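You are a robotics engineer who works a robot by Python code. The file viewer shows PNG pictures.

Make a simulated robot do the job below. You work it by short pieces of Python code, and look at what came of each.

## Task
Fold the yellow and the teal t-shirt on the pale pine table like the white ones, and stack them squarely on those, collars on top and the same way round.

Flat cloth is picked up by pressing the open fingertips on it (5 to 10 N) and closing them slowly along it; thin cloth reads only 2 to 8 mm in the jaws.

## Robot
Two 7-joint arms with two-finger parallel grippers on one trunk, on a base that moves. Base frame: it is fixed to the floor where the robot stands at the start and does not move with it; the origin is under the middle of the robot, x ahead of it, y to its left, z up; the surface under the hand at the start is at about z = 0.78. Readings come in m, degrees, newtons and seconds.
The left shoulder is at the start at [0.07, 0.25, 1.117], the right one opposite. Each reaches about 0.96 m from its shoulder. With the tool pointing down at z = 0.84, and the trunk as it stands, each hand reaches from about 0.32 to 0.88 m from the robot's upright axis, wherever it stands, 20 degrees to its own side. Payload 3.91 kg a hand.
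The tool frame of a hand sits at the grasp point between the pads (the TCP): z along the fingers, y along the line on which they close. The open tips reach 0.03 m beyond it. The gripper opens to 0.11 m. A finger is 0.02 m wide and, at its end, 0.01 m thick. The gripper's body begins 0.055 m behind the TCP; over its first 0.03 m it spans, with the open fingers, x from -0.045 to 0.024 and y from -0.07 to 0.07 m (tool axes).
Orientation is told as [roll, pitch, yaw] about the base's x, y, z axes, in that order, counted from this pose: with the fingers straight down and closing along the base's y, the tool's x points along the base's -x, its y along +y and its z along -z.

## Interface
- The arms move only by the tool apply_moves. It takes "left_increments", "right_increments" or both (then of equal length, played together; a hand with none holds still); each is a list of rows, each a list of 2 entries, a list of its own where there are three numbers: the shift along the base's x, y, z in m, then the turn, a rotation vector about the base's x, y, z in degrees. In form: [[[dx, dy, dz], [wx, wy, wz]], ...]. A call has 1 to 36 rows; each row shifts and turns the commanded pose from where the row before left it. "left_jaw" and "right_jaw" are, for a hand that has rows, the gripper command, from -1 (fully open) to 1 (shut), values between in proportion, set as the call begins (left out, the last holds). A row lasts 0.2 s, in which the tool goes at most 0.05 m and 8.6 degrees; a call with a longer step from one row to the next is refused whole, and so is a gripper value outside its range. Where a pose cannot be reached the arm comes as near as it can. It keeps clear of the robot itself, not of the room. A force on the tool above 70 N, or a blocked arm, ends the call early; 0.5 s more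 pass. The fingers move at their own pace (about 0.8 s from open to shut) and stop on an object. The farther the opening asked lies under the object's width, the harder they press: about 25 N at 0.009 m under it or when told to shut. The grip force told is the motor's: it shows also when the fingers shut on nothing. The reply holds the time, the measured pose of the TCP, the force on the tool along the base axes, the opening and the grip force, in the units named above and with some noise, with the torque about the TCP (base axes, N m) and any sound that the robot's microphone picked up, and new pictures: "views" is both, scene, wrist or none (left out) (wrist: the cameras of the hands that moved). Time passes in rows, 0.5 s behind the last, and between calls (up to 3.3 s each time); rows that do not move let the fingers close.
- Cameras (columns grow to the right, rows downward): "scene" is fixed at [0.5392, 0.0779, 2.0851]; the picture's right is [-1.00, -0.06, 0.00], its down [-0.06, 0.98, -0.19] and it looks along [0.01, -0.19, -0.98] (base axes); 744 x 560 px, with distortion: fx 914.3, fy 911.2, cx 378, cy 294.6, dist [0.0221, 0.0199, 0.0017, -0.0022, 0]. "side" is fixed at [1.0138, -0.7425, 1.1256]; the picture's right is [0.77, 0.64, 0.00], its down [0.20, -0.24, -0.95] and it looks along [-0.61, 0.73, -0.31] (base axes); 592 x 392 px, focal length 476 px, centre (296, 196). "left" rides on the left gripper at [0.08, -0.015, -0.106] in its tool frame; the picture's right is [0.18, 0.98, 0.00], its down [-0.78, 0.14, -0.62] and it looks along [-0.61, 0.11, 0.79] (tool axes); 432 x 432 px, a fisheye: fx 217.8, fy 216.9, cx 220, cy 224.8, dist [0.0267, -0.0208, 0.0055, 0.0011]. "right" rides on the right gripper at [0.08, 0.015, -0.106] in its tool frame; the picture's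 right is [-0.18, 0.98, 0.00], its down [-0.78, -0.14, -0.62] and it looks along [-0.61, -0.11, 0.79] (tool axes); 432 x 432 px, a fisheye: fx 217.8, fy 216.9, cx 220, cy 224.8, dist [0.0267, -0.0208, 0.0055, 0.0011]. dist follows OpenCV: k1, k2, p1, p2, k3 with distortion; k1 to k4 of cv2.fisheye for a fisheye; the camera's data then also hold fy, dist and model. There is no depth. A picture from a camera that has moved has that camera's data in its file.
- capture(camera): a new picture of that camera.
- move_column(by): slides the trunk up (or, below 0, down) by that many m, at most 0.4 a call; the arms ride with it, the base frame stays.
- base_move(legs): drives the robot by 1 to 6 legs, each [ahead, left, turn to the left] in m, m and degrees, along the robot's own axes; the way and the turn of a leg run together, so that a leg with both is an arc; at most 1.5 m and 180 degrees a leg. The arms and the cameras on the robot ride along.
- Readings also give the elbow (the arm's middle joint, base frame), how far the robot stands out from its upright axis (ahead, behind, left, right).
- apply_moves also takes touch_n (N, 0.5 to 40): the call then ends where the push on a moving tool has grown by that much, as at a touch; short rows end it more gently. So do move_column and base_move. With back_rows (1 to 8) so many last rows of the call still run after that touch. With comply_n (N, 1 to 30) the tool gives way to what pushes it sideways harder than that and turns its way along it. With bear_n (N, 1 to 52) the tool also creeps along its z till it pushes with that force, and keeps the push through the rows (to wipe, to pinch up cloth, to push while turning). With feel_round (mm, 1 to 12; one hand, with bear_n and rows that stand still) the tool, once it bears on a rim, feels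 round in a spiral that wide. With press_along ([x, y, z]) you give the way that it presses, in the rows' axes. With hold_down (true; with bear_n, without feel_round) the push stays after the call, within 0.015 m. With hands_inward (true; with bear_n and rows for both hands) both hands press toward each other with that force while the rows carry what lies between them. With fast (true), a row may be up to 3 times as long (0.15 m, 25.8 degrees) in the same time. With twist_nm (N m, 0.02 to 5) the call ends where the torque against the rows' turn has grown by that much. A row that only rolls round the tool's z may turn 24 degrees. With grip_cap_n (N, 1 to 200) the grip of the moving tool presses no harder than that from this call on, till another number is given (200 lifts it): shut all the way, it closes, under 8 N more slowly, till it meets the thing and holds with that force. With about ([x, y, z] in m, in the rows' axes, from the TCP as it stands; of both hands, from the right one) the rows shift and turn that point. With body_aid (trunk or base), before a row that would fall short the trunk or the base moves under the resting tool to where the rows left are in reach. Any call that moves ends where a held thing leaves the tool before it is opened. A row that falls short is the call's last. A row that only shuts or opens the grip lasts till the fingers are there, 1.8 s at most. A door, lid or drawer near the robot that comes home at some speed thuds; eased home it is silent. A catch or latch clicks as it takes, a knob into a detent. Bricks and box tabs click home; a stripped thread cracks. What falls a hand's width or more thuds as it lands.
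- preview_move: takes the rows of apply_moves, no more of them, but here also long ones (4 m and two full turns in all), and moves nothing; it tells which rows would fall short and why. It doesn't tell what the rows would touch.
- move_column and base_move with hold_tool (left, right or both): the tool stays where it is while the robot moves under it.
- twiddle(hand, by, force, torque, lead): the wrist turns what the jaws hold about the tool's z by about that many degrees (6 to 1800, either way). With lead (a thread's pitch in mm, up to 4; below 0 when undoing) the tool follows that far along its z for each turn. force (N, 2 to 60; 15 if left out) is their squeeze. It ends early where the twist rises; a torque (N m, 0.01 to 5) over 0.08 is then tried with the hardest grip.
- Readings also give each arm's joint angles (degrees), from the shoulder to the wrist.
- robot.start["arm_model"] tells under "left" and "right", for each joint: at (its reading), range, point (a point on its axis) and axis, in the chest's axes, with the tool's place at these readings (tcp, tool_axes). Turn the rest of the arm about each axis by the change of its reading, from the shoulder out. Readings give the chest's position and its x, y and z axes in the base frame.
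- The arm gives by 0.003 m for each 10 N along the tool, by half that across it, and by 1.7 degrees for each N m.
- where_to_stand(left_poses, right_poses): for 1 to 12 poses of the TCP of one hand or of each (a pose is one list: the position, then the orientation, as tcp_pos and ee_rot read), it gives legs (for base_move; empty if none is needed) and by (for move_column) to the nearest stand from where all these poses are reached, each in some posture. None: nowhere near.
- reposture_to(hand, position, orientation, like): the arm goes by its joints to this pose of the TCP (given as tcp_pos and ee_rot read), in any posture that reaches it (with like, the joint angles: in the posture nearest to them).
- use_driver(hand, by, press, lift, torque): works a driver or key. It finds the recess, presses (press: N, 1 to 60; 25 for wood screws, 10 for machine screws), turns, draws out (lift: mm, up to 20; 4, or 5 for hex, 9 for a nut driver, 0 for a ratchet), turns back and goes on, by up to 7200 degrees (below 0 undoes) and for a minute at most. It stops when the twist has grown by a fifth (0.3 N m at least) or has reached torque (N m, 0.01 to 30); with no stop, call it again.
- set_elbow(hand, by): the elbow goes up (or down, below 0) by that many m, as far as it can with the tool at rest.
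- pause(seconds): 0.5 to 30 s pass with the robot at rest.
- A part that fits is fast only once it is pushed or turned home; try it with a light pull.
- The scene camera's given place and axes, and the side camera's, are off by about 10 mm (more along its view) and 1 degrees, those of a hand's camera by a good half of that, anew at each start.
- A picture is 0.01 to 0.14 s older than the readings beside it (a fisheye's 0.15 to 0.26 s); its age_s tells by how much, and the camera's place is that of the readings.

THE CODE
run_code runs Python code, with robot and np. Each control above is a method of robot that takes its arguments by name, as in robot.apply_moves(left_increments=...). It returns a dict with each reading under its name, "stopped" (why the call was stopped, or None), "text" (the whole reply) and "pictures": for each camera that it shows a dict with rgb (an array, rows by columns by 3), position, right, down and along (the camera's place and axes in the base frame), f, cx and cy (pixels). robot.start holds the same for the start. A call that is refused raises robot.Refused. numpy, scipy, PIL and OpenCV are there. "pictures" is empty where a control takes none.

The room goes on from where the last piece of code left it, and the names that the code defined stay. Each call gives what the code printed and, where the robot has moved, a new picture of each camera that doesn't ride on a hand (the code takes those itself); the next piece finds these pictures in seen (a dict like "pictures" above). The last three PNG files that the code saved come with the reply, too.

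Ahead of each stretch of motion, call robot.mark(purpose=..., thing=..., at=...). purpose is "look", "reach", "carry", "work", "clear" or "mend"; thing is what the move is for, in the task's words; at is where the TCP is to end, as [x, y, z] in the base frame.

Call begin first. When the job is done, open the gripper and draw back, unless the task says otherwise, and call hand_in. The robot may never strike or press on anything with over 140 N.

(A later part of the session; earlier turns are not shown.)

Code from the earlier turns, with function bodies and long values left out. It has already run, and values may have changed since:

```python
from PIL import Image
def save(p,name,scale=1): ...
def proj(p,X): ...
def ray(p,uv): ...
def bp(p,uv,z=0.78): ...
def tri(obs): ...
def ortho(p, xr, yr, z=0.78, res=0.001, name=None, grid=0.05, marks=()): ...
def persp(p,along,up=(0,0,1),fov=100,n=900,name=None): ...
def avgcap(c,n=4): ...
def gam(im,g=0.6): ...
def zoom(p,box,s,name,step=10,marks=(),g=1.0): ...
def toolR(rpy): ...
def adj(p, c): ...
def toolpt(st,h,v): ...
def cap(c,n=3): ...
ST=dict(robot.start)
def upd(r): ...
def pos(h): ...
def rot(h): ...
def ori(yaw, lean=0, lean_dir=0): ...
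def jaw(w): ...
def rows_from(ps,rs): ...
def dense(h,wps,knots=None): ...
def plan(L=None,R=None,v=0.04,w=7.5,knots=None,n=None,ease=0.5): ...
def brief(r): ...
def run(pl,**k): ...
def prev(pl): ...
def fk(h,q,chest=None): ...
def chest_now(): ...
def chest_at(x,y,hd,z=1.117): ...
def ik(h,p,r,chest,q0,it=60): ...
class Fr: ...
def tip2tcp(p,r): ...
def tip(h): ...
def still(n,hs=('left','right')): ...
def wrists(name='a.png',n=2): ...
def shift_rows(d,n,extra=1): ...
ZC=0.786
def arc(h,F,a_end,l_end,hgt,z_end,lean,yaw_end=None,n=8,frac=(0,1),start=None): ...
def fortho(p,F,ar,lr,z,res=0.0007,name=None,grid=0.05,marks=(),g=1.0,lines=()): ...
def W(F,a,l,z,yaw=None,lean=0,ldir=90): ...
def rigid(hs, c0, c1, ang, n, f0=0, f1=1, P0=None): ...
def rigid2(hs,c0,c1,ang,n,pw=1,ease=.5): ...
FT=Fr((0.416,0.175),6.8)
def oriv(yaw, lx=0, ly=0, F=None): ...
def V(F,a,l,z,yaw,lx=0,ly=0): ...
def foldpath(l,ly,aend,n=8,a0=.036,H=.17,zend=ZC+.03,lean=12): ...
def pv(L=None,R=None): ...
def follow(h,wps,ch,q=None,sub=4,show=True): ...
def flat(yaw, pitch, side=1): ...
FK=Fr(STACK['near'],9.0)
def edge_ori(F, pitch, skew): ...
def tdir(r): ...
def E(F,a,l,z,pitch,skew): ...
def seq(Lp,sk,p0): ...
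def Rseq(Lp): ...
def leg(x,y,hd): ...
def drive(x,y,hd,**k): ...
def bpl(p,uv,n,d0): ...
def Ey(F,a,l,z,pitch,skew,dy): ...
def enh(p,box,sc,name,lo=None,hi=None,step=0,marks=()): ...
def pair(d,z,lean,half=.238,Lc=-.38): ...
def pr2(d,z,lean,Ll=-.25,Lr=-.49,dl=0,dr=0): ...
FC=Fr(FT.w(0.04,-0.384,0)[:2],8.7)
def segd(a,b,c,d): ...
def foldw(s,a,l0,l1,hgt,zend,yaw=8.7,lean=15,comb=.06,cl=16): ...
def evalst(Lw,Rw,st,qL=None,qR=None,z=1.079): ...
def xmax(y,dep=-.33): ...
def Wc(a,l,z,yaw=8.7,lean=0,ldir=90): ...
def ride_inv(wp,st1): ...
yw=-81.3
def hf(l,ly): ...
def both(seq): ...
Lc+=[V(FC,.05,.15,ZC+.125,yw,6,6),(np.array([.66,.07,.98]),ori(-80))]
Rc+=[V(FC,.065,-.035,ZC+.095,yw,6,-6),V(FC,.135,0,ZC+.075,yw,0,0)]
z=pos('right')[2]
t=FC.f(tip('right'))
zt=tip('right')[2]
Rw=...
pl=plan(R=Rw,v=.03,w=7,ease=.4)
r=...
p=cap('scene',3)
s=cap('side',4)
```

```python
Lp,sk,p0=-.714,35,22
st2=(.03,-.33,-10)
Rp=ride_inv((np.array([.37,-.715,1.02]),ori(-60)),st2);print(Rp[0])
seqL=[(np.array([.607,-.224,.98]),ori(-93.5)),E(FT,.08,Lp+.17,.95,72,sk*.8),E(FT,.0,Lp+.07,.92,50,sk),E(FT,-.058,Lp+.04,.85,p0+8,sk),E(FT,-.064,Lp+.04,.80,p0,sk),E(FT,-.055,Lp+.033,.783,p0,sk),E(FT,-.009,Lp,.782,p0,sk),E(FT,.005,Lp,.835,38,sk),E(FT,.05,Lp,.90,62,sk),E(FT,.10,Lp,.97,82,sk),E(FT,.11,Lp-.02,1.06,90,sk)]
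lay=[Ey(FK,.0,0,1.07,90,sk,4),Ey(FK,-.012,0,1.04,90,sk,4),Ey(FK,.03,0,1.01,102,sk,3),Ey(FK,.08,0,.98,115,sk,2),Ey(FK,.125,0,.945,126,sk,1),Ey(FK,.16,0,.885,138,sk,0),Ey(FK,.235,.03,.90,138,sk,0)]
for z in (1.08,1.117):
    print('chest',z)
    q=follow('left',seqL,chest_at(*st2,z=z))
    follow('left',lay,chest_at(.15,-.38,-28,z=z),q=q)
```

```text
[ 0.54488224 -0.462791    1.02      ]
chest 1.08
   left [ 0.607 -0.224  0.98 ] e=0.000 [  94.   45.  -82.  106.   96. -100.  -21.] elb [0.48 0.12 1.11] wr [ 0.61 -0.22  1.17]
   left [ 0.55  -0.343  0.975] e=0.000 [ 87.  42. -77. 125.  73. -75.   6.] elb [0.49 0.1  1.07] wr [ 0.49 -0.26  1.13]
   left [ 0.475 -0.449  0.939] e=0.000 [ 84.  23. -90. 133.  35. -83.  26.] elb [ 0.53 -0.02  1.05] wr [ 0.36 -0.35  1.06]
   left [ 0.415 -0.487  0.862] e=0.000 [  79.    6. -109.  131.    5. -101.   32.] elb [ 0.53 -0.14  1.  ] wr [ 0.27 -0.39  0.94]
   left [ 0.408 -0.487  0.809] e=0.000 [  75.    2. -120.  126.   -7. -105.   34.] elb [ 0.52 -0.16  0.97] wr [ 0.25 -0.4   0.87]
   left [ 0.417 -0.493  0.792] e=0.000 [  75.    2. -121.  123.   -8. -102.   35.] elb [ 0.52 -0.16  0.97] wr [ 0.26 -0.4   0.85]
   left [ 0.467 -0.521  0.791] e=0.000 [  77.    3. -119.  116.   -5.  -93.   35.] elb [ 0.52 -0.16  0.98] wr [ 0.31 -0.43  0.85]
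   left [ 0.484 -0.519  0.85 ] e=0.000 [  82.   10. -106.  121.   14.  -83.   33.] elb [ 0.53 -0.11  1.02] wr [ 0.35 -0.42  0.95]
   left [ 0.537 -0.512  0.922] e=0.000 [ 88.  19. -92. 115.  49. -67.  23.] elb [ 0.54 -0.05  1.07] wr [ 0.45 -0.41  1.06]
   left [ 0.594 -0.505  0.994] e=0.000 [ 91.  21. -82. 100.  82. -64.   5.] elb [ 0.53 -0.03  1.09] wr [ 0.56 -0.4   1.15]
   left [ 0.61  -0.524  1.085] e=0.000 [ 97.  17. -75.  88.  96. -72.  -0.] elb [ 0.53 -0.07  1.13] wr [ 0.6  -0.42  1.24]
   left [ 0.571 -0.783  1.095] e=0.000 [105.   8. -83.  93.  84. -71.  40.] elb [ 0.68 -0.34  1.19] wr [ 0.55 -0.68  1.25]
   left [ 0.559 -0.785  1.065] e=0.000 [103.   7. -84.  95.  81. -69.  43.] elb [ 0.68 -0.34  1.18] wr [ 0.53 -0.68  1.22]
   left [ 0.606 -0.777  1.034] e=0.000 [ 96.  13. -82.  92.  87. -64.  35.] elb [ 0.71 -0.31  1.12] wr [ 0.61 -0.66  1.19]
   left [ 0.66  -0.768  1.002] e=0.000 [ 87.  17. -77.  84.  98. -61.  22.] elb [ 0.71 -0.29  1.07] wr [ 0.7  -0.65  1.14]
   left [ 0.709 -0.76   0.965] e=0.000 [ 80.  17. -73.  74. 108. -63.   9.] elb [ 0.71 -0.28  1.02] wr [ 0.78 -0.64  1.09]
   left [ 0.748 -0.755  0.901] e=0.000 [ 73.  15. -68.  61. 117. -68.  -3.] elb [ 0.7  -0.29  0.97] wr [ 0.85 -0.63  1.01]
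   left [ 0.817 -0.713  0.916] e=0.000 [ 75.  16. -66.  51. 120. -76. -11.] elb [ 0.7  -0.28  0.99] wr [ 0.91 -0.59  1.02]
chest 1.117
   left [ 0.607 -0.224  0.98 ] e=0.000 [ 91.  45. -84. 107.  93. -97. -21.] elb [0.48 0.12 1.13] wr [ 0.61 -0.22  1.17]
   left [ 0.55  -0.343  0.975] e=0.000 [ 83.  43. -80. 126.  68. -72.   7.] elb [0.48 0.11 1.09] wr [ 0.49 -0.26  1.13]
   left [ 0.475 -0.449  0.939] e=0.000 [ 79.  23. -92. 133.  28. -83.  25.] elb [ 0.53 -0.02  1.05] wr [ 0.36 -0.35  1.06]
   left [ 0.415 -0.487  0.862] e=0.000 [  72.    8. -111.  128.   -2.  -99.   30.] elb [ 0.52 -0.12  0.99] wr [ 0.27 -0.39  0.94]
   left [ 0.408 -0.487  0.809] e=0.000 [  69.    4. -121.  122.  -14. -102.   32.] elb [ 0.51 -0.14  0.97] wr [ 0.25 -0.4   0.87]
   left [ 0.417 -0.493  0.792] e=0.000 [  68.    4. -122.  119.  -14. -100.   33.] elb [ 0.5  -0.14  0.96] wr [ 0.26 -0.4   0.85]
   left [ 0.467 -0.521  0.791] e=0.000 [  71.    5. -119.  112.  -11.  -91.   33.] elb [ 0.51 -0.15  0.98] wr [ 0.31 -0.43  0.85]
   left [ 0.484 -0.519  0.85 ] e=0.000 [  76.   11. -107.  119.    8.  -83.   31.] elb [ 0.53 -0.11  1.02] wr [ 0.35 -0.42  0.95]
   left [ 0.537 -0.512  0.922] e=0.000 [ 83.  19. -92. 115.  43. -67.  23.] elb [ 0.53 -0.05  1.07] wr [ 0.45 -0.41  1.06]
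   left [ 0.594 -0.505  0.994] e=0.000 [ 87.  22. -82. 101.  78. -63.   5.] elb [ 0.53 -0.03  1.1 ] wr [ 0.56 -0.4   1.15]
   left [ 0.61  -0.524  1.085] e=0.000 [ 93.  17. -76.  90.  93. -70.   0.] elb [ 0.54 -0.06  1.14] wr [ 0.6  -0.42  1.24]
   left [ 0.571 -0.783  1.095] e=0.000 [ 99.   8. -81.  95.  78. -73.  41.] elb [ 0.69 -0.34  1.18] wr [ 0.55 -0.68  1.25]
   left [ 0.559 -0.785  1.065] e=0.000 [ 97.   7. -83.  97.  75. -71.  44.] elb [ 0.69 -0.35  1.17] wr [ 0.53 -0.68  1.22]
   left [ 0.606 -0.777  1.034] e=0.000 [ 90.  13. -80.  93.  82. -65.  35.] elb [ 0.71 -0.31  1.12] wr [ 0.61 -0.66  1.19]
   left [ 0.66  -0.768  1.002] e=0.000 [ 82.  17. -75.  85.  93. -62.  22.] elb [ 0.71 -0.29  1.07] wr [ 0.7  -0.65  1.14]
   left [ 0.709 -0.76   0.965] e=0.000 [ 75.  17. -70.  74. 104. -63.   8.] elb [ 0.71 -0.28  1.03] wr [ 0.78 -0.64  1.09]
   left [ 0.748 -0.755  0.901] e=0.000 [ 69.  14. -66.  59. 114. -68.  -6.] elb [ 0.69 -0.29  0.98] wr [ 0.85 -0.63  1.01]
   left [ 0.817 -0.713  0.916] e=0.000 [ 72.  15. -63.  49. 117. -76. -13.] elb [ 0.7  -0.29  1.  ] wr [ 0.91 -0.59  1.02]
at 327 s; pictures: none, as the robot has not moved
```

```python
Rp=ride_inv((np.array([.36,-.72,1.02]),ori(-30)),st2)
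Rw=[V(FT,.083,-.716,zt+.05,-82,3,0),(np.array([.565,-.50,.955]),ori(-55)),Rp]
pl=plan(R=Rw,knots=[0,2,5.5,10.3],v=.04,w=8.3,ease=.3);prev(pl)
robot.mark(purpose='clear',thing='teal t-shirt (lift off the packet)',at=Rp[0].round(3).tolist())
r=run(pl)
robot.mark(purpose='reach',thing='teal t-shirt (its collar end at the table edge)',at=E(FT,-.009,Lp,.782,p0,sk)[0].round(3).tolist())
r=drive(*st2)
Lw=[E(FT,.08,Lp+.17,.95,72,sk*.8),E(FT,.0,Lp+.07,.92,50,sk),E(FT,-.058,Lp+.04,.85,p0+8,sk),E(FT,-.066,Lp+.04,.80,p0,sk)]
pl=plan(L=Lw,knots=[0,4.2,8.5,12,14],v=.047,w=8.3,ease=.3);r=prev(pl)
r=pv(Lw+[E(FT,-.055,Lp+.033,.778,p0,sk),E(FT,-.009,Lp,.777,p0,sk)]+seqL[-4:])
a,b=wrists('a.png',2)
p=cap('scene',3);fortho(p,FT,(-.12,.3),(-.85,-.45),ZC+.015,0.0005,'o.png',0.05)
s=cap('side',4);enh(s,(0,150,400,392),3,'s.png',step=0)
```

```text
12 rows: every row is in reach
t=330.8 stopped=None
 left p=[0.6601, 0.0688, 0.9805] r=[-0.3, -0.2, -79.9] F=[-0.2, -0.6, 0.0] w=0.0425 g=0.1 elb=[0.4539, 0.3731, 1.1069]
 right p=[0.5353, -0.4686, 1.0199] r=[-0.4, -0.2, -16.6] F=[-0.4, 0.4, 0.2] w=0.08 g=0.1 elb=[0.3539, -0.7831, 1.132]
 | right joints allow a turn about the tool's z of: [270.0, -70.0]
t=332.8 stopped=None
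 left p=[0.6051, -0.2255, 0.9812] r=[-0.3, -0.1, -93.5] F=[0.0, -1.1, 0.5] w=0.0425 g=0.0 elb=[0.4759, 0.1191, 1.1067]
 right p=[0.3585, -0.7192, 1.0197] r=[-0.3, -0.3, -30.1] F=[0.0, 0.5, 1.0] w=0.08 g=0.0 elb=[0.11, -0.9821, 1.132]
[0.0254, -0.3284, -10.2] [0.0301, -0.3324, 1.0799]
14 rows: every row is in reach
10 rows: every row is in reach
at 333 s; pictures: scene, side, a.png, o.png, s.png
```

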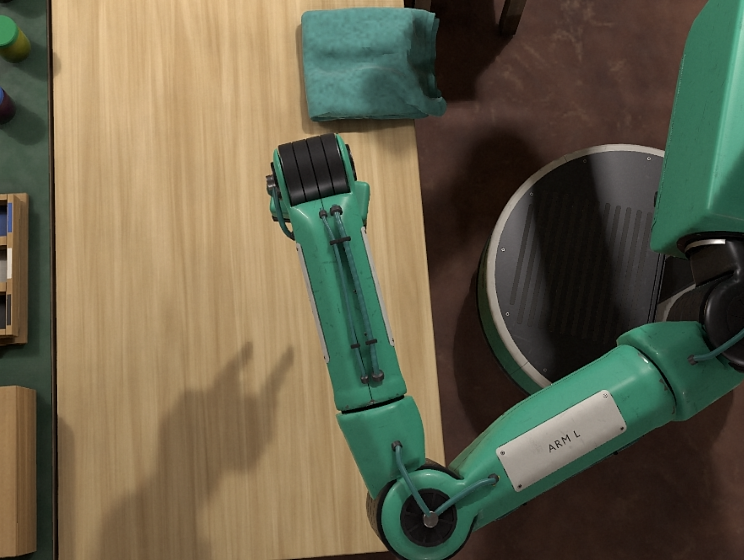

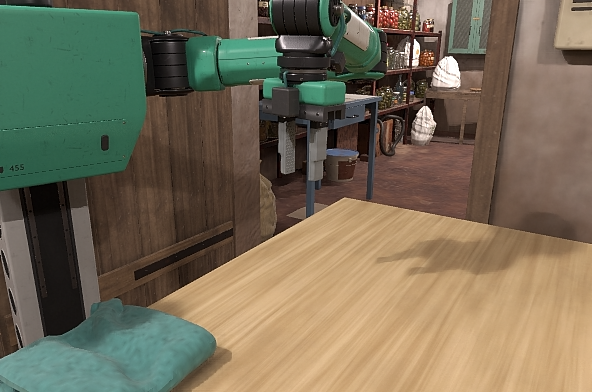

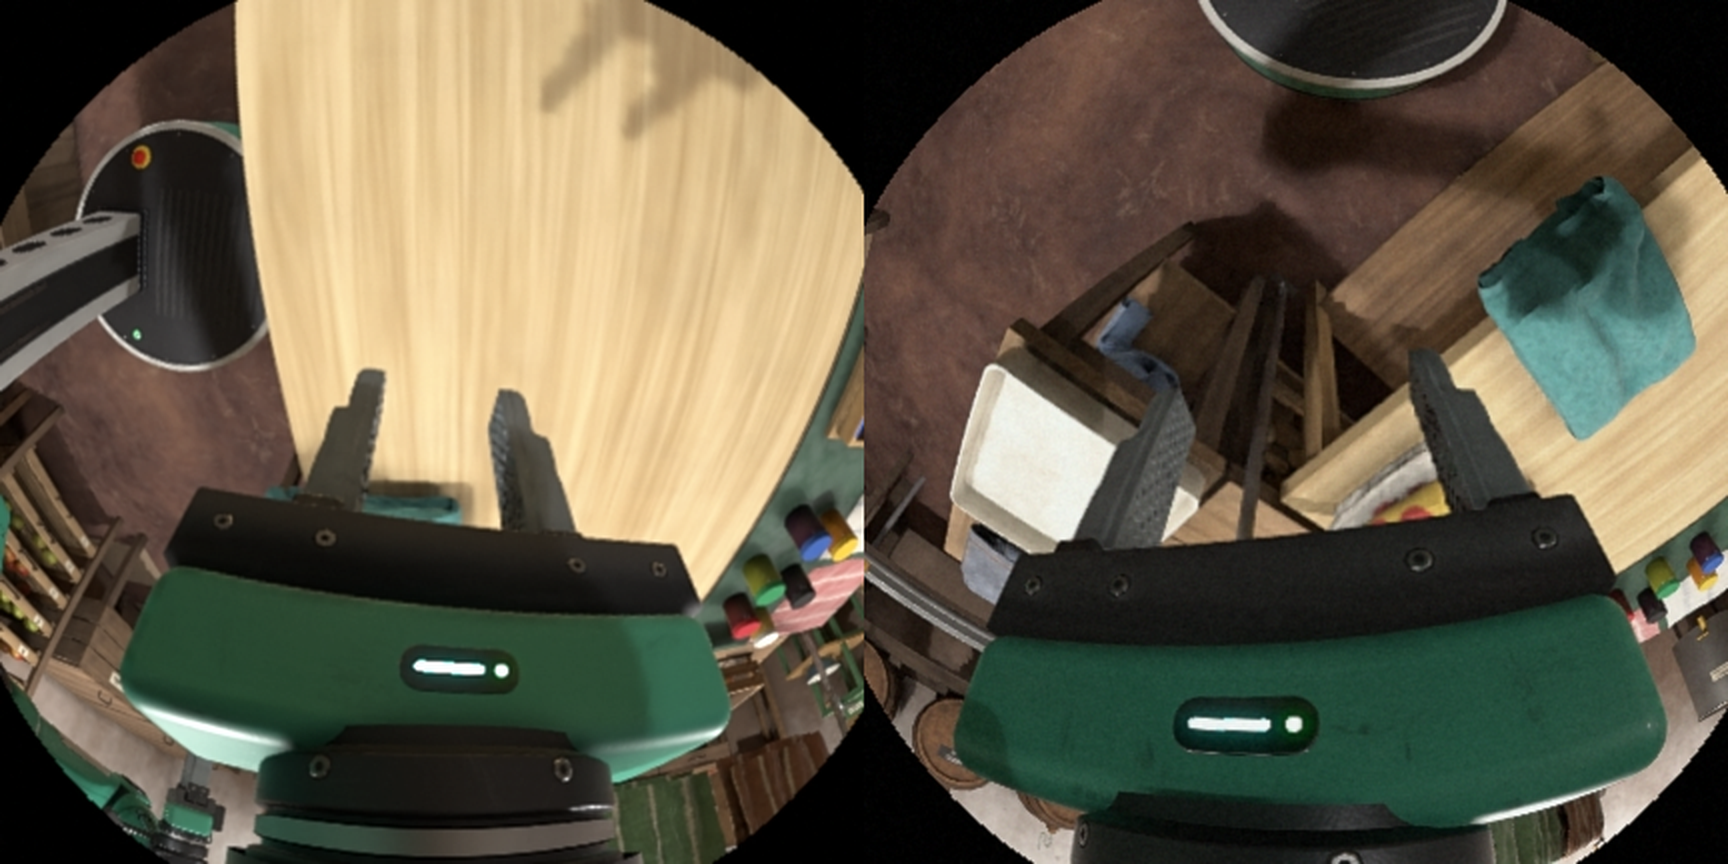

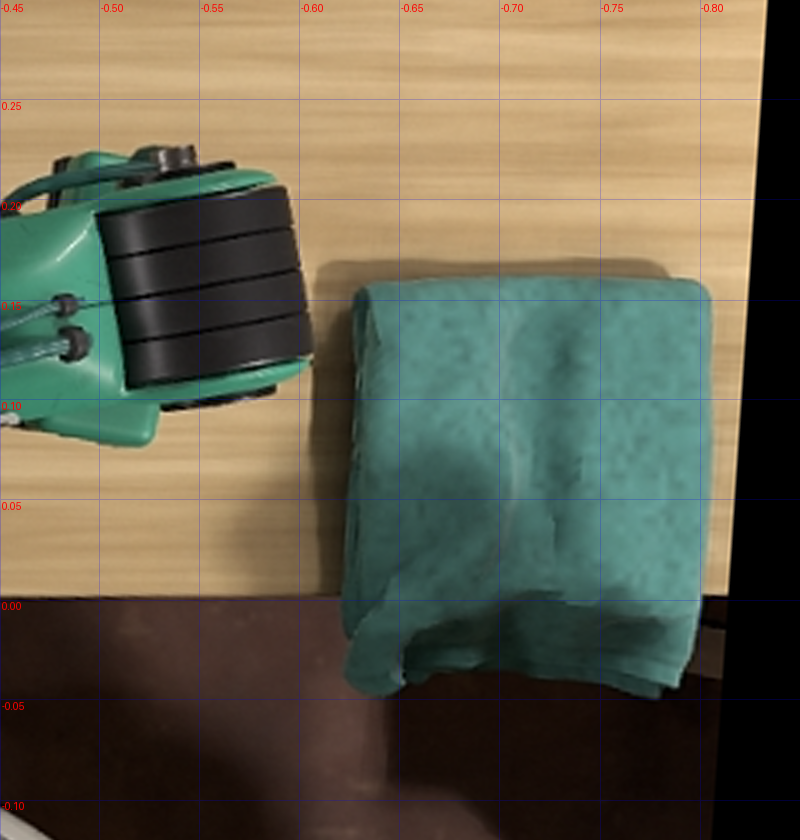

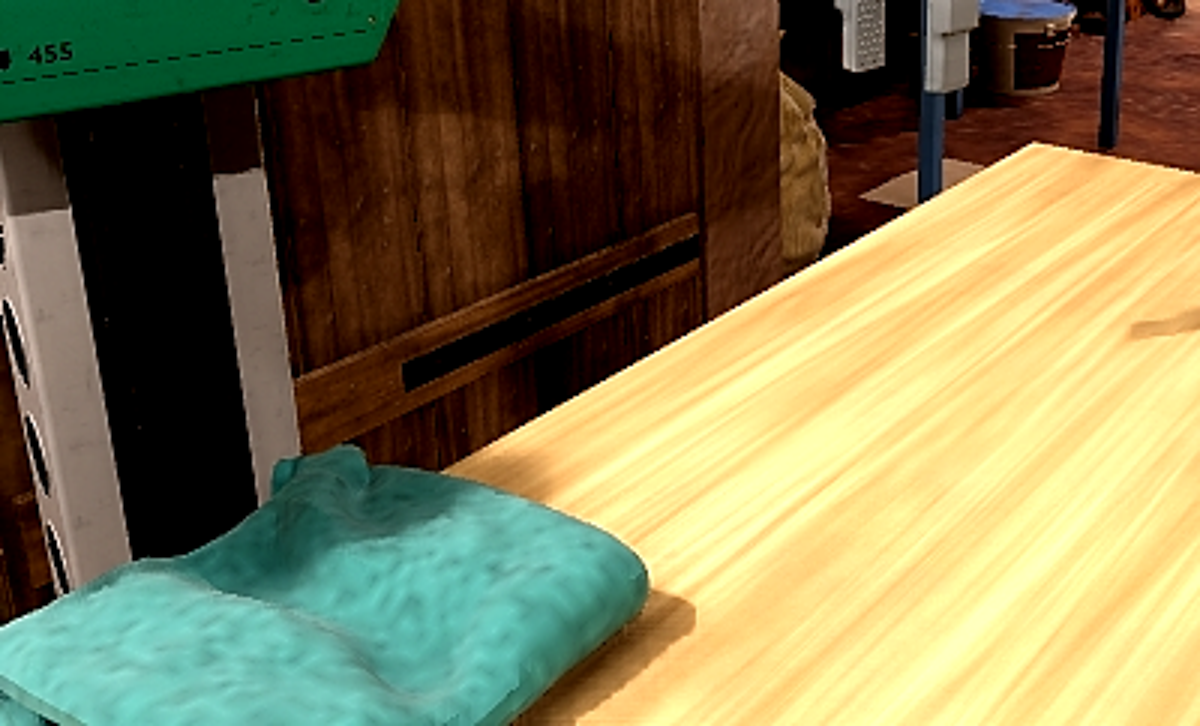

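```python
r=run(pl,left_jaw=-1)
a,b=wrists('a.png',3)
edge=[proj(a,FT.w(0,l,.781)) for l in np.arange(-.9,-.5,.03)]
zoom(a,(120,0,340,280),4,'c.png',20,marks=edge,g=.7)
for nm,y in(('lower',-.055),('upper',.055)):
    X=toolpt(ST,'left',(0,y,.03));print(nm,FT.f(X).round(3),X[2].round(3))
```

```text
t=336.0 stopped=None
 left p=[0.4054, -0.4869, 0.8092] r=[71.8, -12.5, -116.4] F=[-0.6, 0.1, -0.2] w=0.1096 g=0.0 elb=[0.5191, -0.1639, 0.972]
 right p=[0.3597, -0.7187, 1.0199] r=[-0.4, -0.2, -30.1] F=[0.2, 0.1, 0.8] w=0.08 g=0.1 elb=[0.111, -0.9811, 1.1331]
 | left joints allow a turn about the tool's z of: [100.0, -230.0]
lower [-0.087 -0.673] 0.749
upper [-0.046 -0.673] 0.851
at 336 s; pictures: scene, side, a.png, c.png
```

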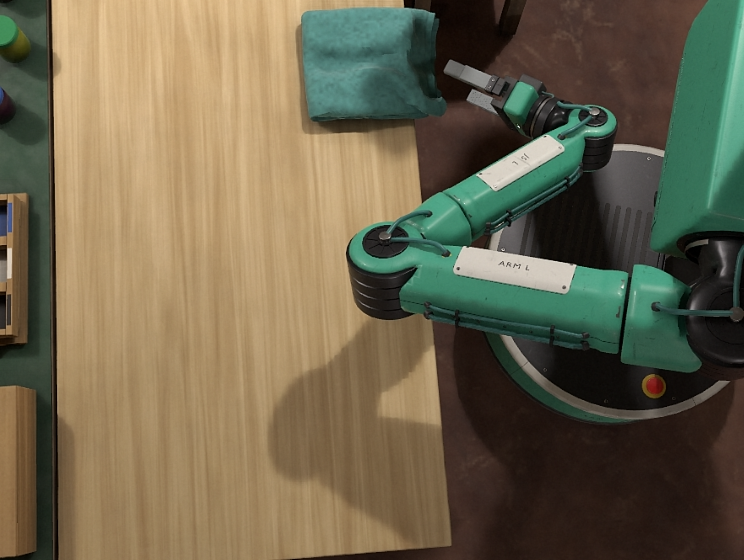

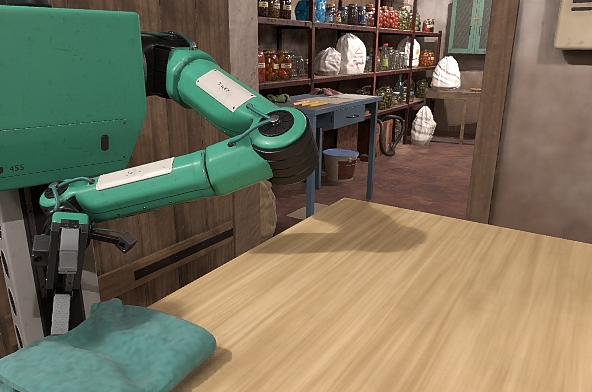

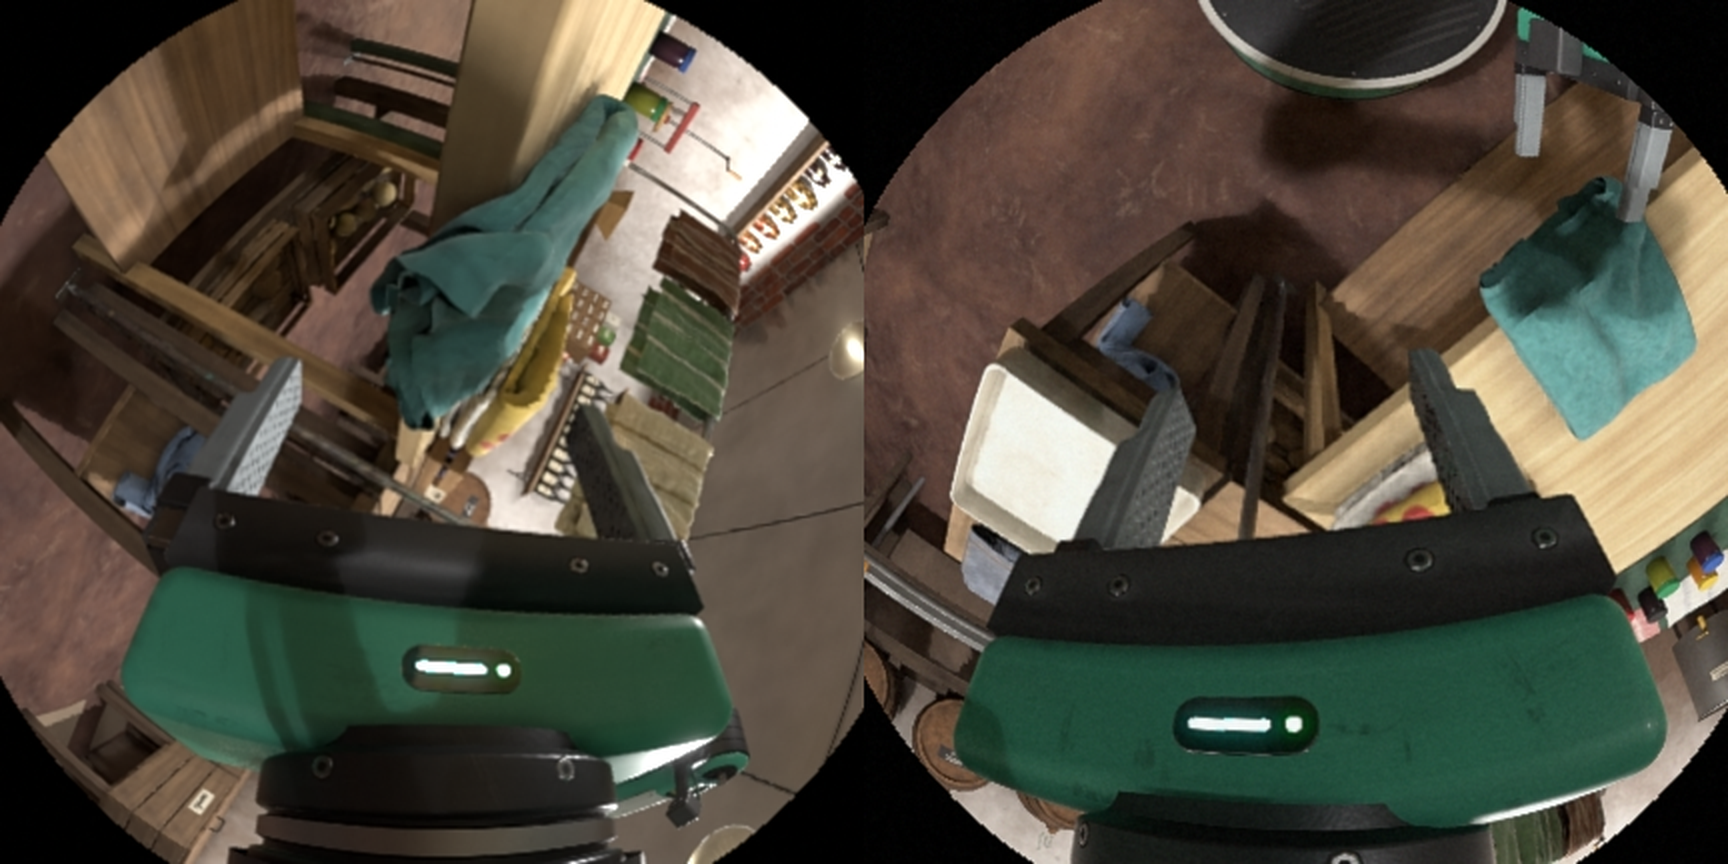

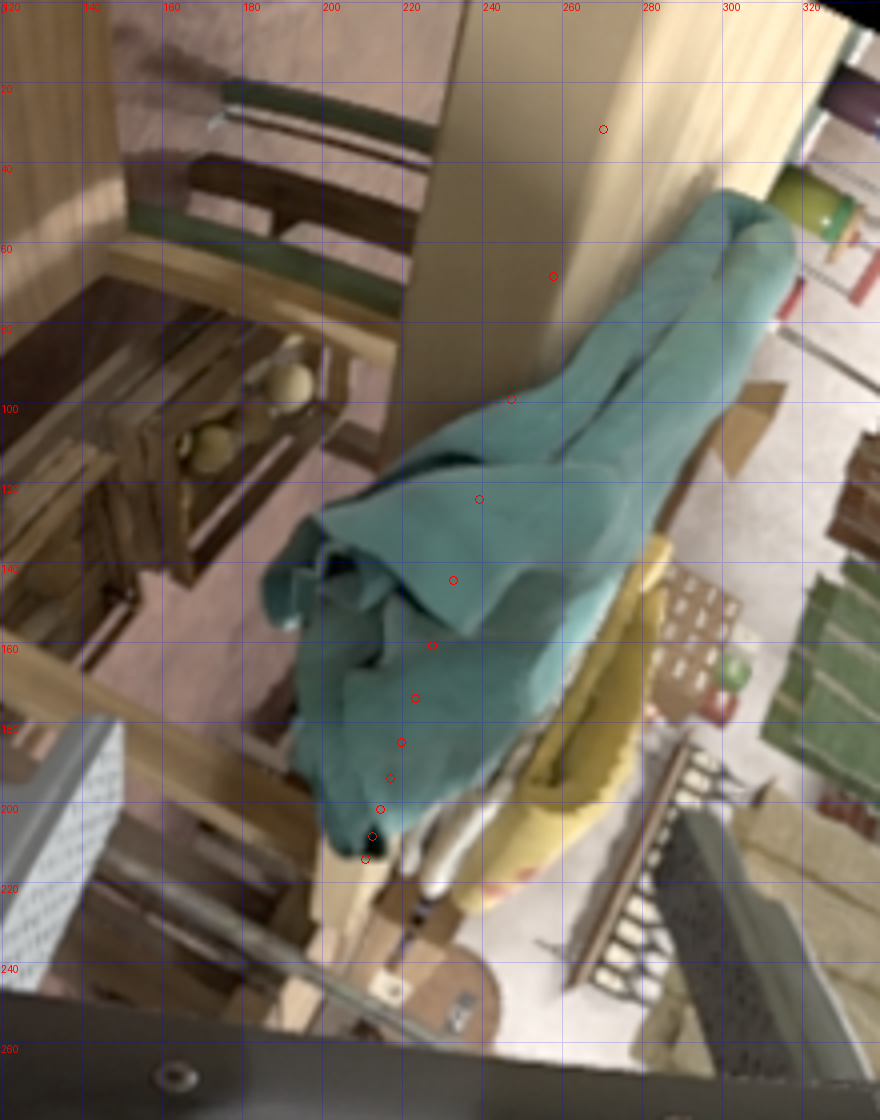

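```python
nn=np.r_[FT.ax,0];o=np.r_[FT.o,0]@nn
for nm,uv in [('collarL',(185,148)),('collarL2',(191,156)),('band',(194,168)),('band',(193,186)),('right',(203,211)),('hemcornerL',(236,158)),('hem mid',(206,167)),('hem mid2',(215,160))]:
    print(nm,[(d,FT.f(bpl(a,uv,nn,o+d))[1].round(3),bpl(a,uv,nn,o+d)[2].round(3)) for d in(-.025,-.035,-.045)])
zoom(b,(290,70,432,230),6,'c.png',10,g=.6)
b=cap('right',6);enh(b,(295,75,425,225),7,'c.png',step=10)
a=cap('left',6);enh(a,(170,90,300,230),7,'a.png',step=10)
```

```text
collarL [(-0.025, np.float64(-0.697), np.float64(0.742)), (-0.035, np.float64(-0.681), np.float64(0.748)), (-0.045, np.float64(-0.665), np.float64(0.754))]
collarL2 [(-0.025, np.float64(-0.706), np.float64(0.749)), (-0.035, np.float64(-0.689), np.float64(0.754)), (-0.045, np.float64(-0.672), np.float64(0.76))]
band [(-0.025, np.float64(-0.725), np.float64(0.753)), (-0.035, np.float64(-0.707), np.float64(0.758)), (-0.045, np.float64(-0.689), np.float64(0.764))]
band [(-0.025, np.float64(-0.769), np.float64(0.753)), (-0.035, np.float64(-0.747), np.float64(0.759)), (-0.045, np.float64(-0.725), np.float64(0.764))]
right [(-0.025, np.float64(-0.835), np.float64(0.773)), (-0.035, np.float64(-0.806), np.float64(0.777)), (-0.045, np.float64(-0.778), np.float64(0.78))]
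hemcornerL [(-0.025, np.float64(-0.673), np.float64(0.793)), (-0.035, np.float64(-0.66), np.float64(0.795)), (-0.045, np.float64(-0.646), np.float64(0.796))]
hem mid [(-0.025, np.float64(-0.712), np.float64(0.767)), (-0.035, np.float64(-0.694), np.float64(0.771)), (-0.045, np.float64(-0.677), np.float64(0.775))]
hem mid2 [(-0.025, np.float64(-0.692), np.float64(0.775)), (-0.035, np.float64(-0.676), np.float64(0.778)), (-0.045, np.float64(-0.661), np.float64(0.781))]
at 336 s; pictures: c.png, a.png
```

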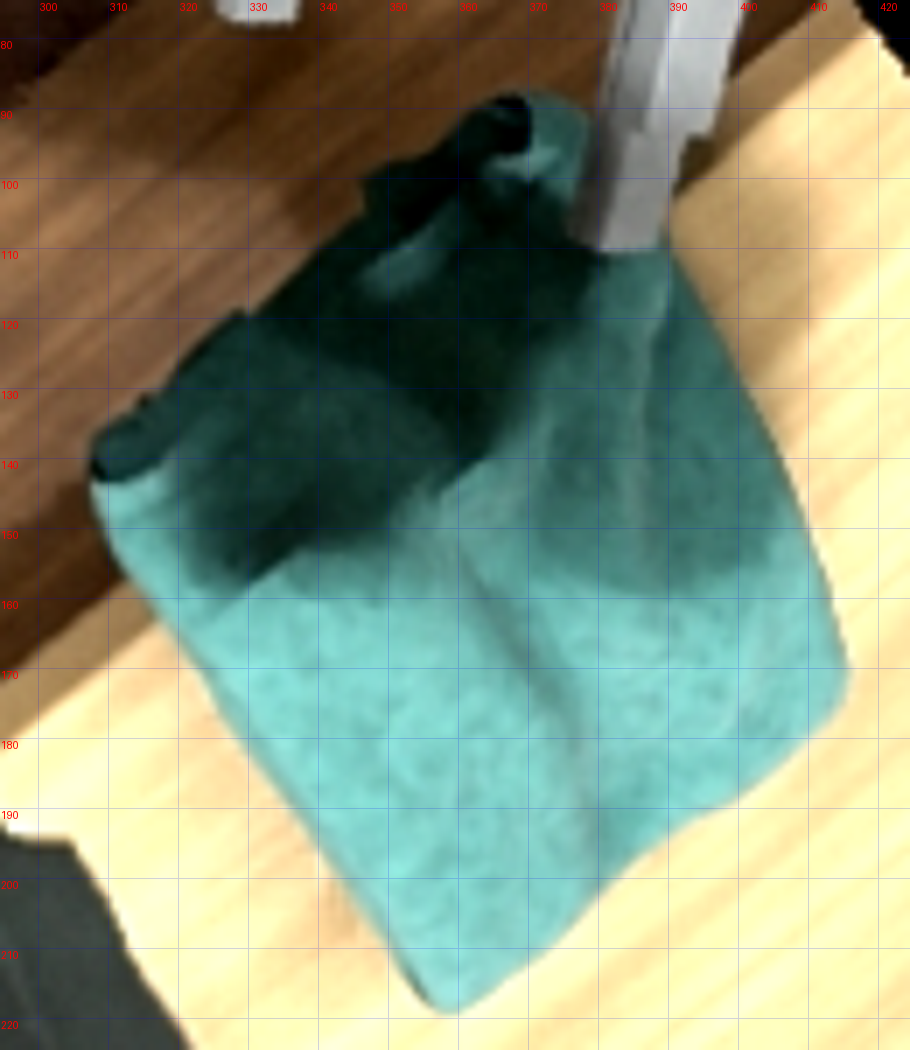

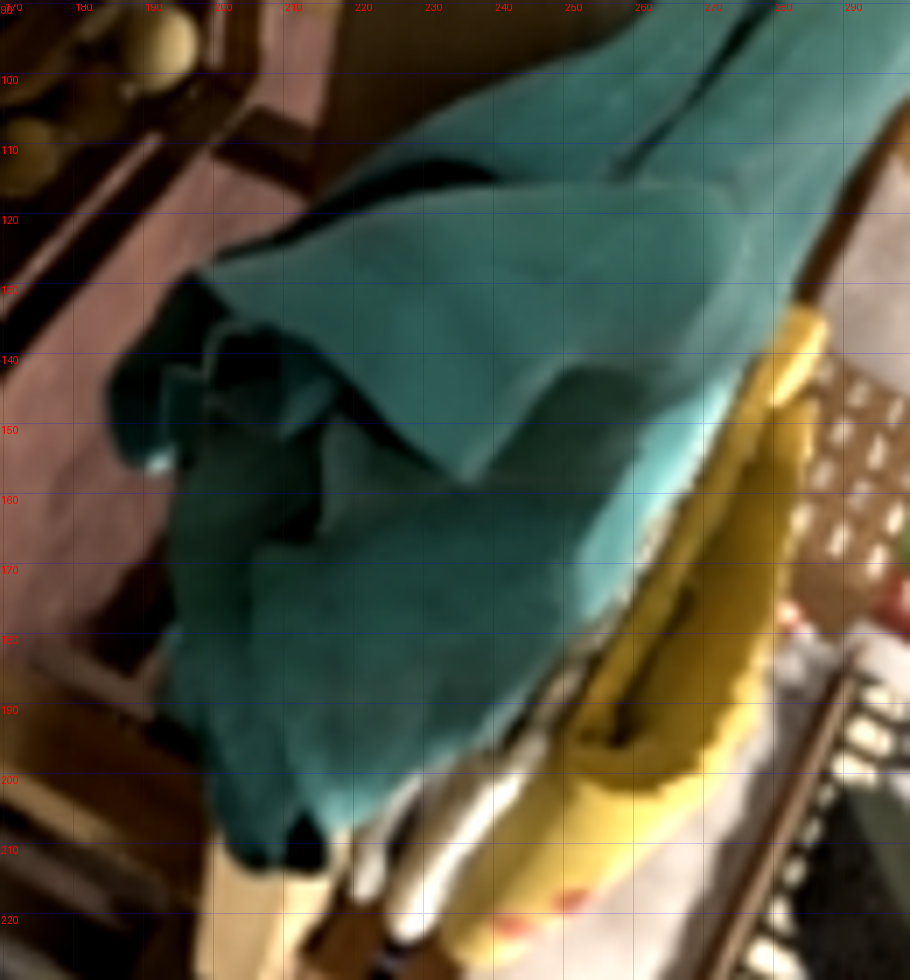

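```python
Lp=-.718
Lw=[E(FT,-.055,Lp+.033,.782,p0,sk),E(FT,-.009,Lp,.780,p0,sk)]
pl=plan(L=Lw,v=.02,ease=.6);prev(pl)
r=run(pl)
a1=cap('left',3)
Image.fromarray(np.asarray(a1['rgb']).astype(np.uint8)).resize((864,864),Image.LANCZOS).save('a.png')
b=cap('right',4);enh(b,(295,60,425,225),6,'c.png',step=0,lo=0)
for nm,y in(('lower',-.055),('upper',.055)):
    X=toolpt(ST,'left',(0,y,.03));print(nm,FT.f(X).round(3),X[2].round(3))
```

```text
5 rows: every row is in reach
t=338.1 stopped=None
 left p=[0.468, -0.5234, 0.7885] r=[71.6, -12.4, -116.2] F=[-0.5, -0.2, 0.1] w=0.1096 g=0.0 elb=[0.522, -0.1561, 0.9799]
 right p=[0.3597, -0.7187, 1.0198] r=[-0.3, -0.2, -30.1] F=[0.1, 0.1, 0.8] w=0.08 g=0.1 elb=[0.111, -0.9811, 1.1331]
 | left joints allow a turn about the tool's z of: [100.0, -220.0]
lower [-0.029 -0.717] 0.728
upper [ 0.012 -0.717] 0.83
at 338 s; pictures: scene, side, a.png, c.png
```

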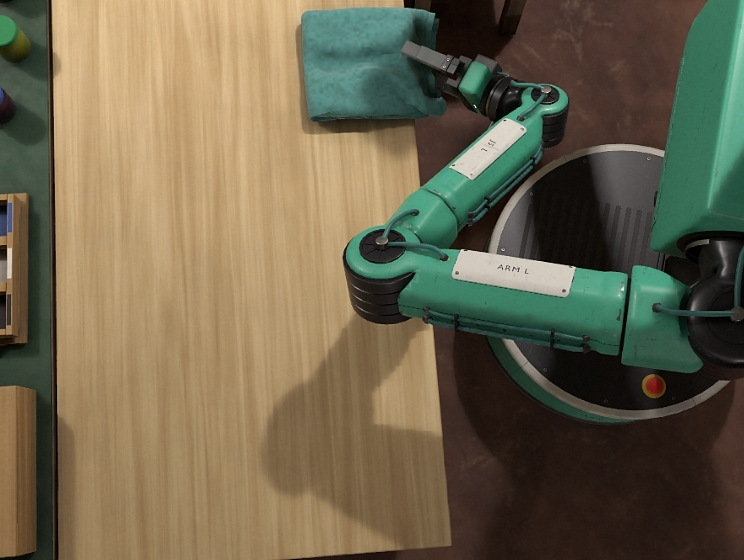

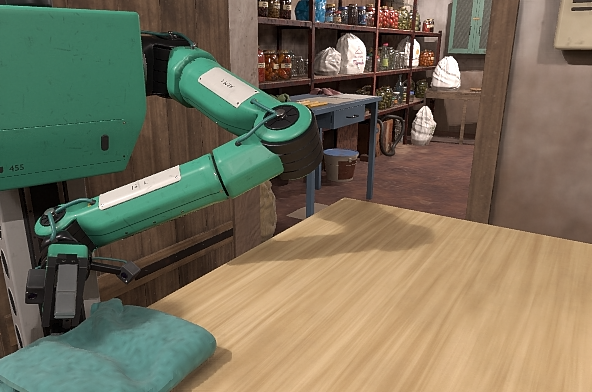

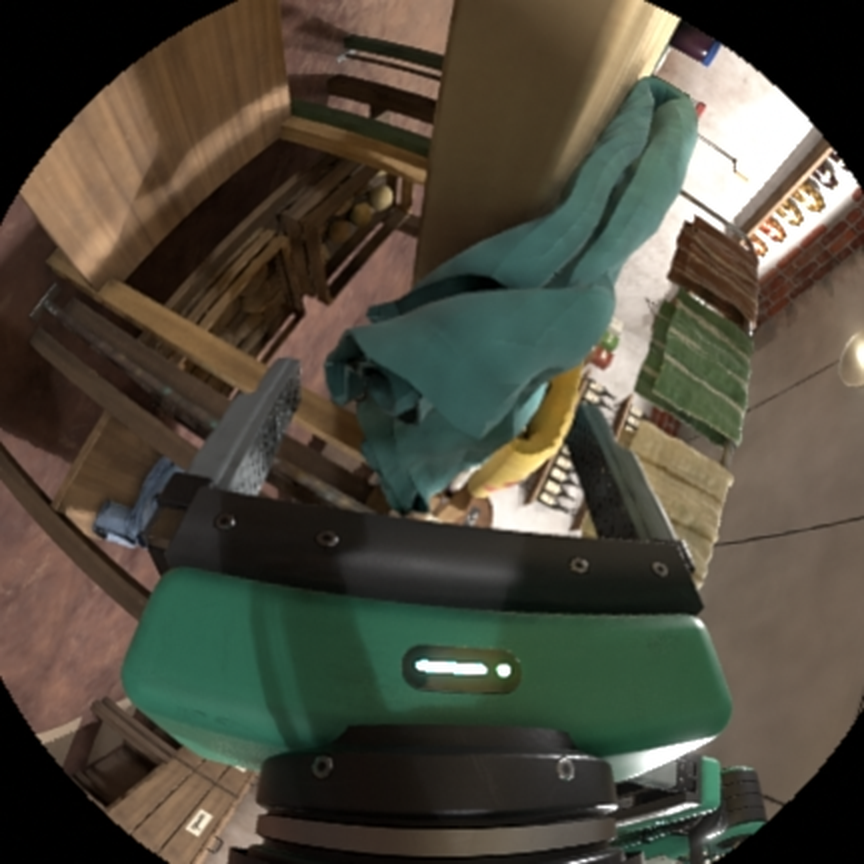

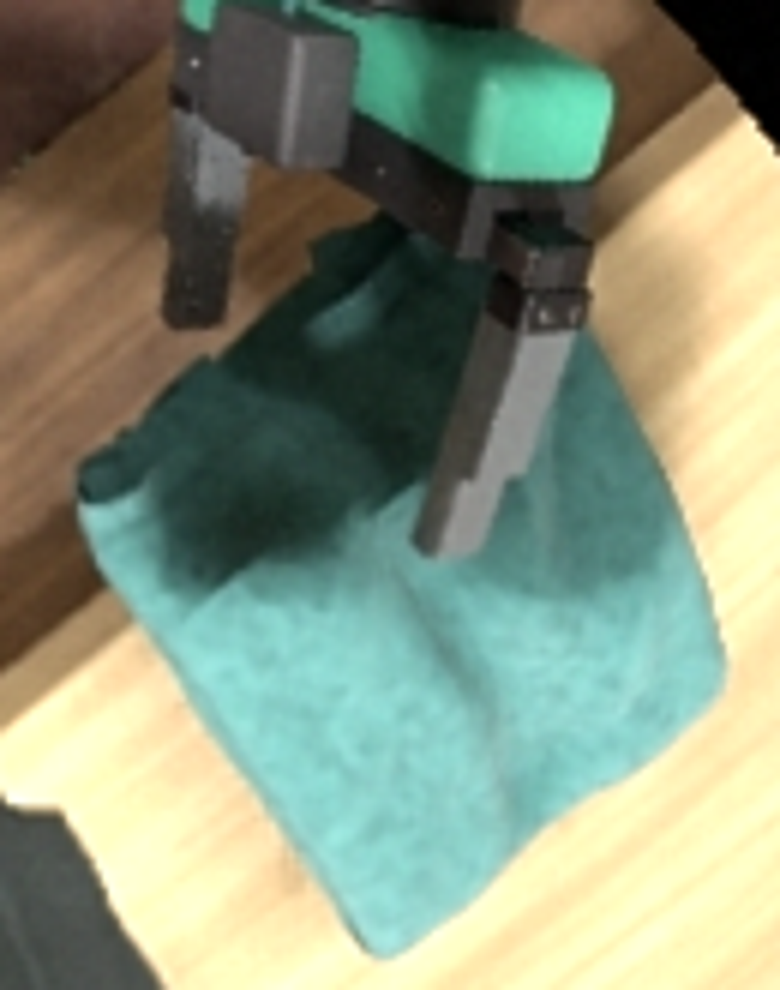

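```python
a1=cap('left',6);enh(a1,(150,150,280,270),8,'a.png',step=10,lo=0)
nl=np.r_[FT.lat,0];ol=np.r_[FT.o,0]@nl
for nm,cam,pts in(('a',a,[(194,160),(193.5,168),(194,176),(192.5,187),(197,195)]),('a1',a1,[(179,205),(181,212),(181,220),(181,227),(187,238),(193,248)])):
    print(nm,FT.f(cam['position']).round(3),cam['position'][2].round(3))
    for uv in pts:
        print('  ',uv,[(round(FT.f(bpl(cam,uv,nl,ol+l))[0],3),round(bpl(cam,uv,nl,ol+l)[2],3)) for l in(-.70,-.717,-.735)])
print(proj(a1,toolpt(ST,'left',(0,-.055,.03))),proj(a1,toolpt(ST,'left',(0,-.03,.03))),proj(a1,toolpt(ST,'left',(0,0,.03))),proj(a1,toolpt(ST,'left',(0,-.03,.0))))
```

```text
a [-0.137 -0.52 ] 0.812
   (194, 160) [(np.float64(-0.031), np.float64(0.756)), (np.float64(-0.021), np.float64(0.75)), (np.float64(-0.01), np.float64(0.745))]
   (193.5, 168) [(np.float64(-0.039), np.float64(0.76)), (np.float64(-0.03), np.float64(0.755)), (np.float64(-0.02), np.float64(0.75))]
   (194, 176) [(np.float64(-0.046), np.float64(0.765)), (np.float64(-0.038), np.float64(0.761)), (np.float64(-0.029), np.float64(0.756))]
   (192.5, 187) [(np.float64(-0.057), np.float64(0.77)), (np.float64(-0.05), np.float64(0.766)), (np.float64(-0.042), np.float64(0.762))]
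   (197, 195) [(np.float64(-0.062), np.float64(0.777)), (np.float64(-0.055), np.float64(0.774)), (np.float64(-0.048), np.float64(0.771))]
a1 [-0.079 -0.563] 0.792
   (179, 205) [(np.float64(-0.035), np.float64(0.758)), (np.float64(-0.03), np.float64(0.754)), (np.float64(-0.024), np.float64(0.75))]
   (181, 212) [(np.float64(-0.039), np.float64(0.762)), (np.float64(-0.034), np.float64(0.758)), (np.float64(-0.028), np.float64(0.754))]
   (181, 220) [(np.float64(-0.043), np.float64(0.765)), (np.float64(-0.039), np.float64(0.762)), (np.float64(-0.034), np.float64(0.758))]
   (181, 227) [(np.float64(-0.047), np.float64(0.767)), (np.float64(-0.044), np.float64(0.764)), (np.float64(-0.039), np.float64(0.761))]
   (187, 238) [(np.float64(-0.052), np.float64(0.775)), (np.float64(-0.048), np.float64(0.772)), (np.float64(-0.045), np.float64(0.77))]
   (193, 248) [(np.float64(-0.056), np.float64(0.781)), (np.float64(-0.053), np.float64(0.78)), (np.float64(-0.05), np.float64(0.778))]
[151.53503883 188.80933855] [182.88480634 193.05589769] [221.21952029 198.72152607] [176.30357907 215.39111816]
at 338 s; pictures: a.png
```

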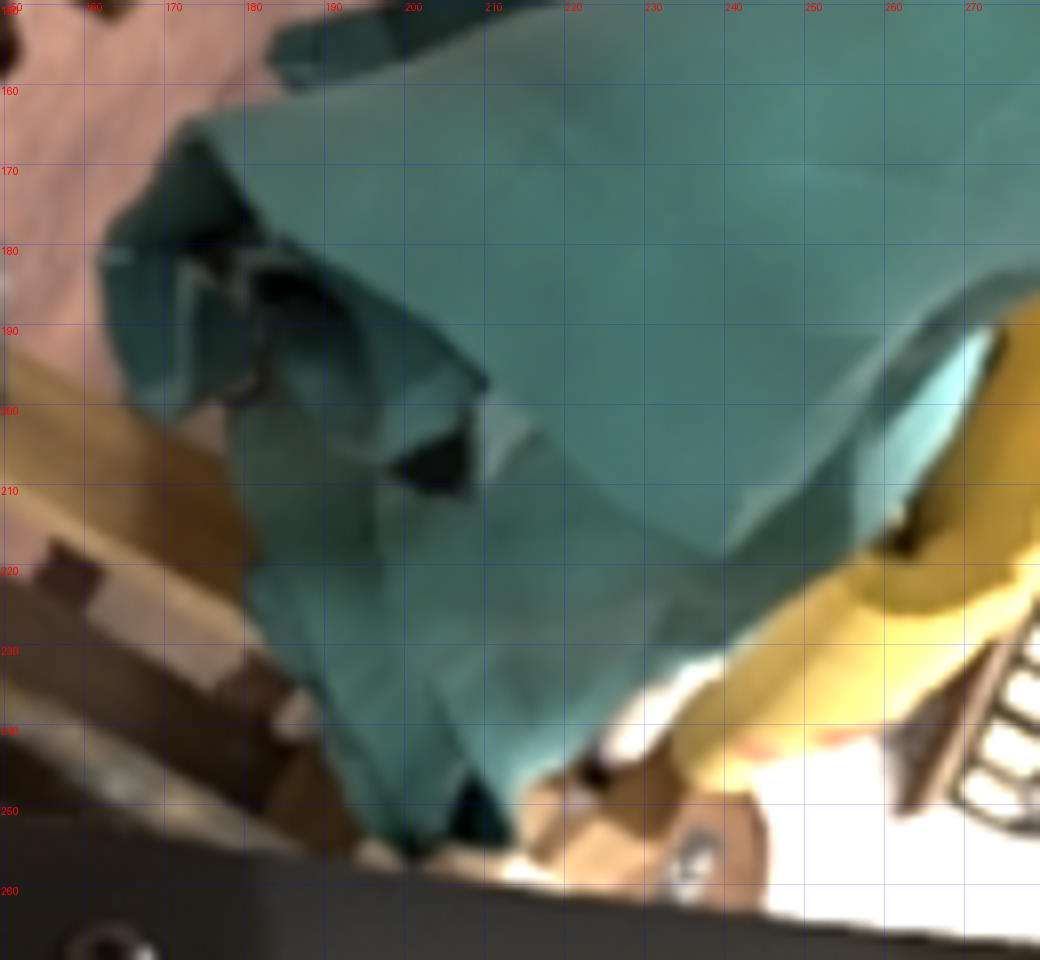

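```python
Lw=[E(FT,-.003,Lp-.001,.782,13,sk)]
pl=plan(L=Lw,v=.01,w=4,ease=.6);r=prev(pl)
if 'every row' in r['text']:
    r=run(pl)
    X=toolpt(ST,'left',(0,-.055,.03));print(FT.f(X).round(3),X[2].round(3))
    a1=cap('left',3)
    d=np.r_[-FT.ax*.006,.011]
    robot.mark(purpose='work',thing='teal t-shirt (grip the collar end)',at=(pos('left')+d).round(3).tolist())
    r=run({'left_increments':shift_rows(d,3,4)},left_jaw=1,grip_cap_n=25)
    a=cap('left',3);b=cap('right',4)
    Image.fromarray(np.hstack([a1['rgb'],a['rgb']]).astype(np.uint8)).resize((1728,864),Image.LANCZOS).save('a.png')
    enh(b,(295,60,425,225),6,'c.png',step=0,lo=0)
    p=cap('scene',3);fortho(p,FT,(-.12,.3),(-.85,-.45),ZC+.015,0.0005,'o.png',0.05)
    print(FT.f(tip('left')),tip('left')[2])
```

```text
3 rows: every row is in reach
t=339.1 stopped=None
 left p=[0.4721, -0.5251, 0.7876] r=[79.2, -7.1, -117.6] F=[-0.7, -0.1, -0.3] w=0.1096 g=0.0 elb=[0.5199, -0.1741, 0.983]
 right p=[0.3598, -0.7187, 1.0198] r=[-0.4, -0.2, -30.1] F=[0.1, 0.0, 0.8] w=0.08 g=0.0 elb=[0.111, -0.9811, 1.1331]
 | left joints allow a turn about the tool's z of: [100.0, -220.0]
[-0.016 -0.719] 0.728
t=340.5 stopped=None
 left p=[0.4661, -0.5259, 0.7983] r=[79.2, -7.4, -117.2] F=[-0.3, -0.2, -0.4] w=0.0035 g=25.0 elb=[0.5199, -0.1761, 0.985]
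 right p=[0.3597, -0.7187, 1.0197] r=[-0.4, -0.2, -30.1] F=[0.1, 0.0, 0.8] w=0.08 g=0.1 elb=[0.111, -0.9811, 1.1331]
 | left joints allow a turn about the tool's z of: [100.0, -220.0]
[-0.00921604 -0.71898044] 0.7927253806186771
at 341 s; pictures: scene, side, a.png, c.png, o.png
```

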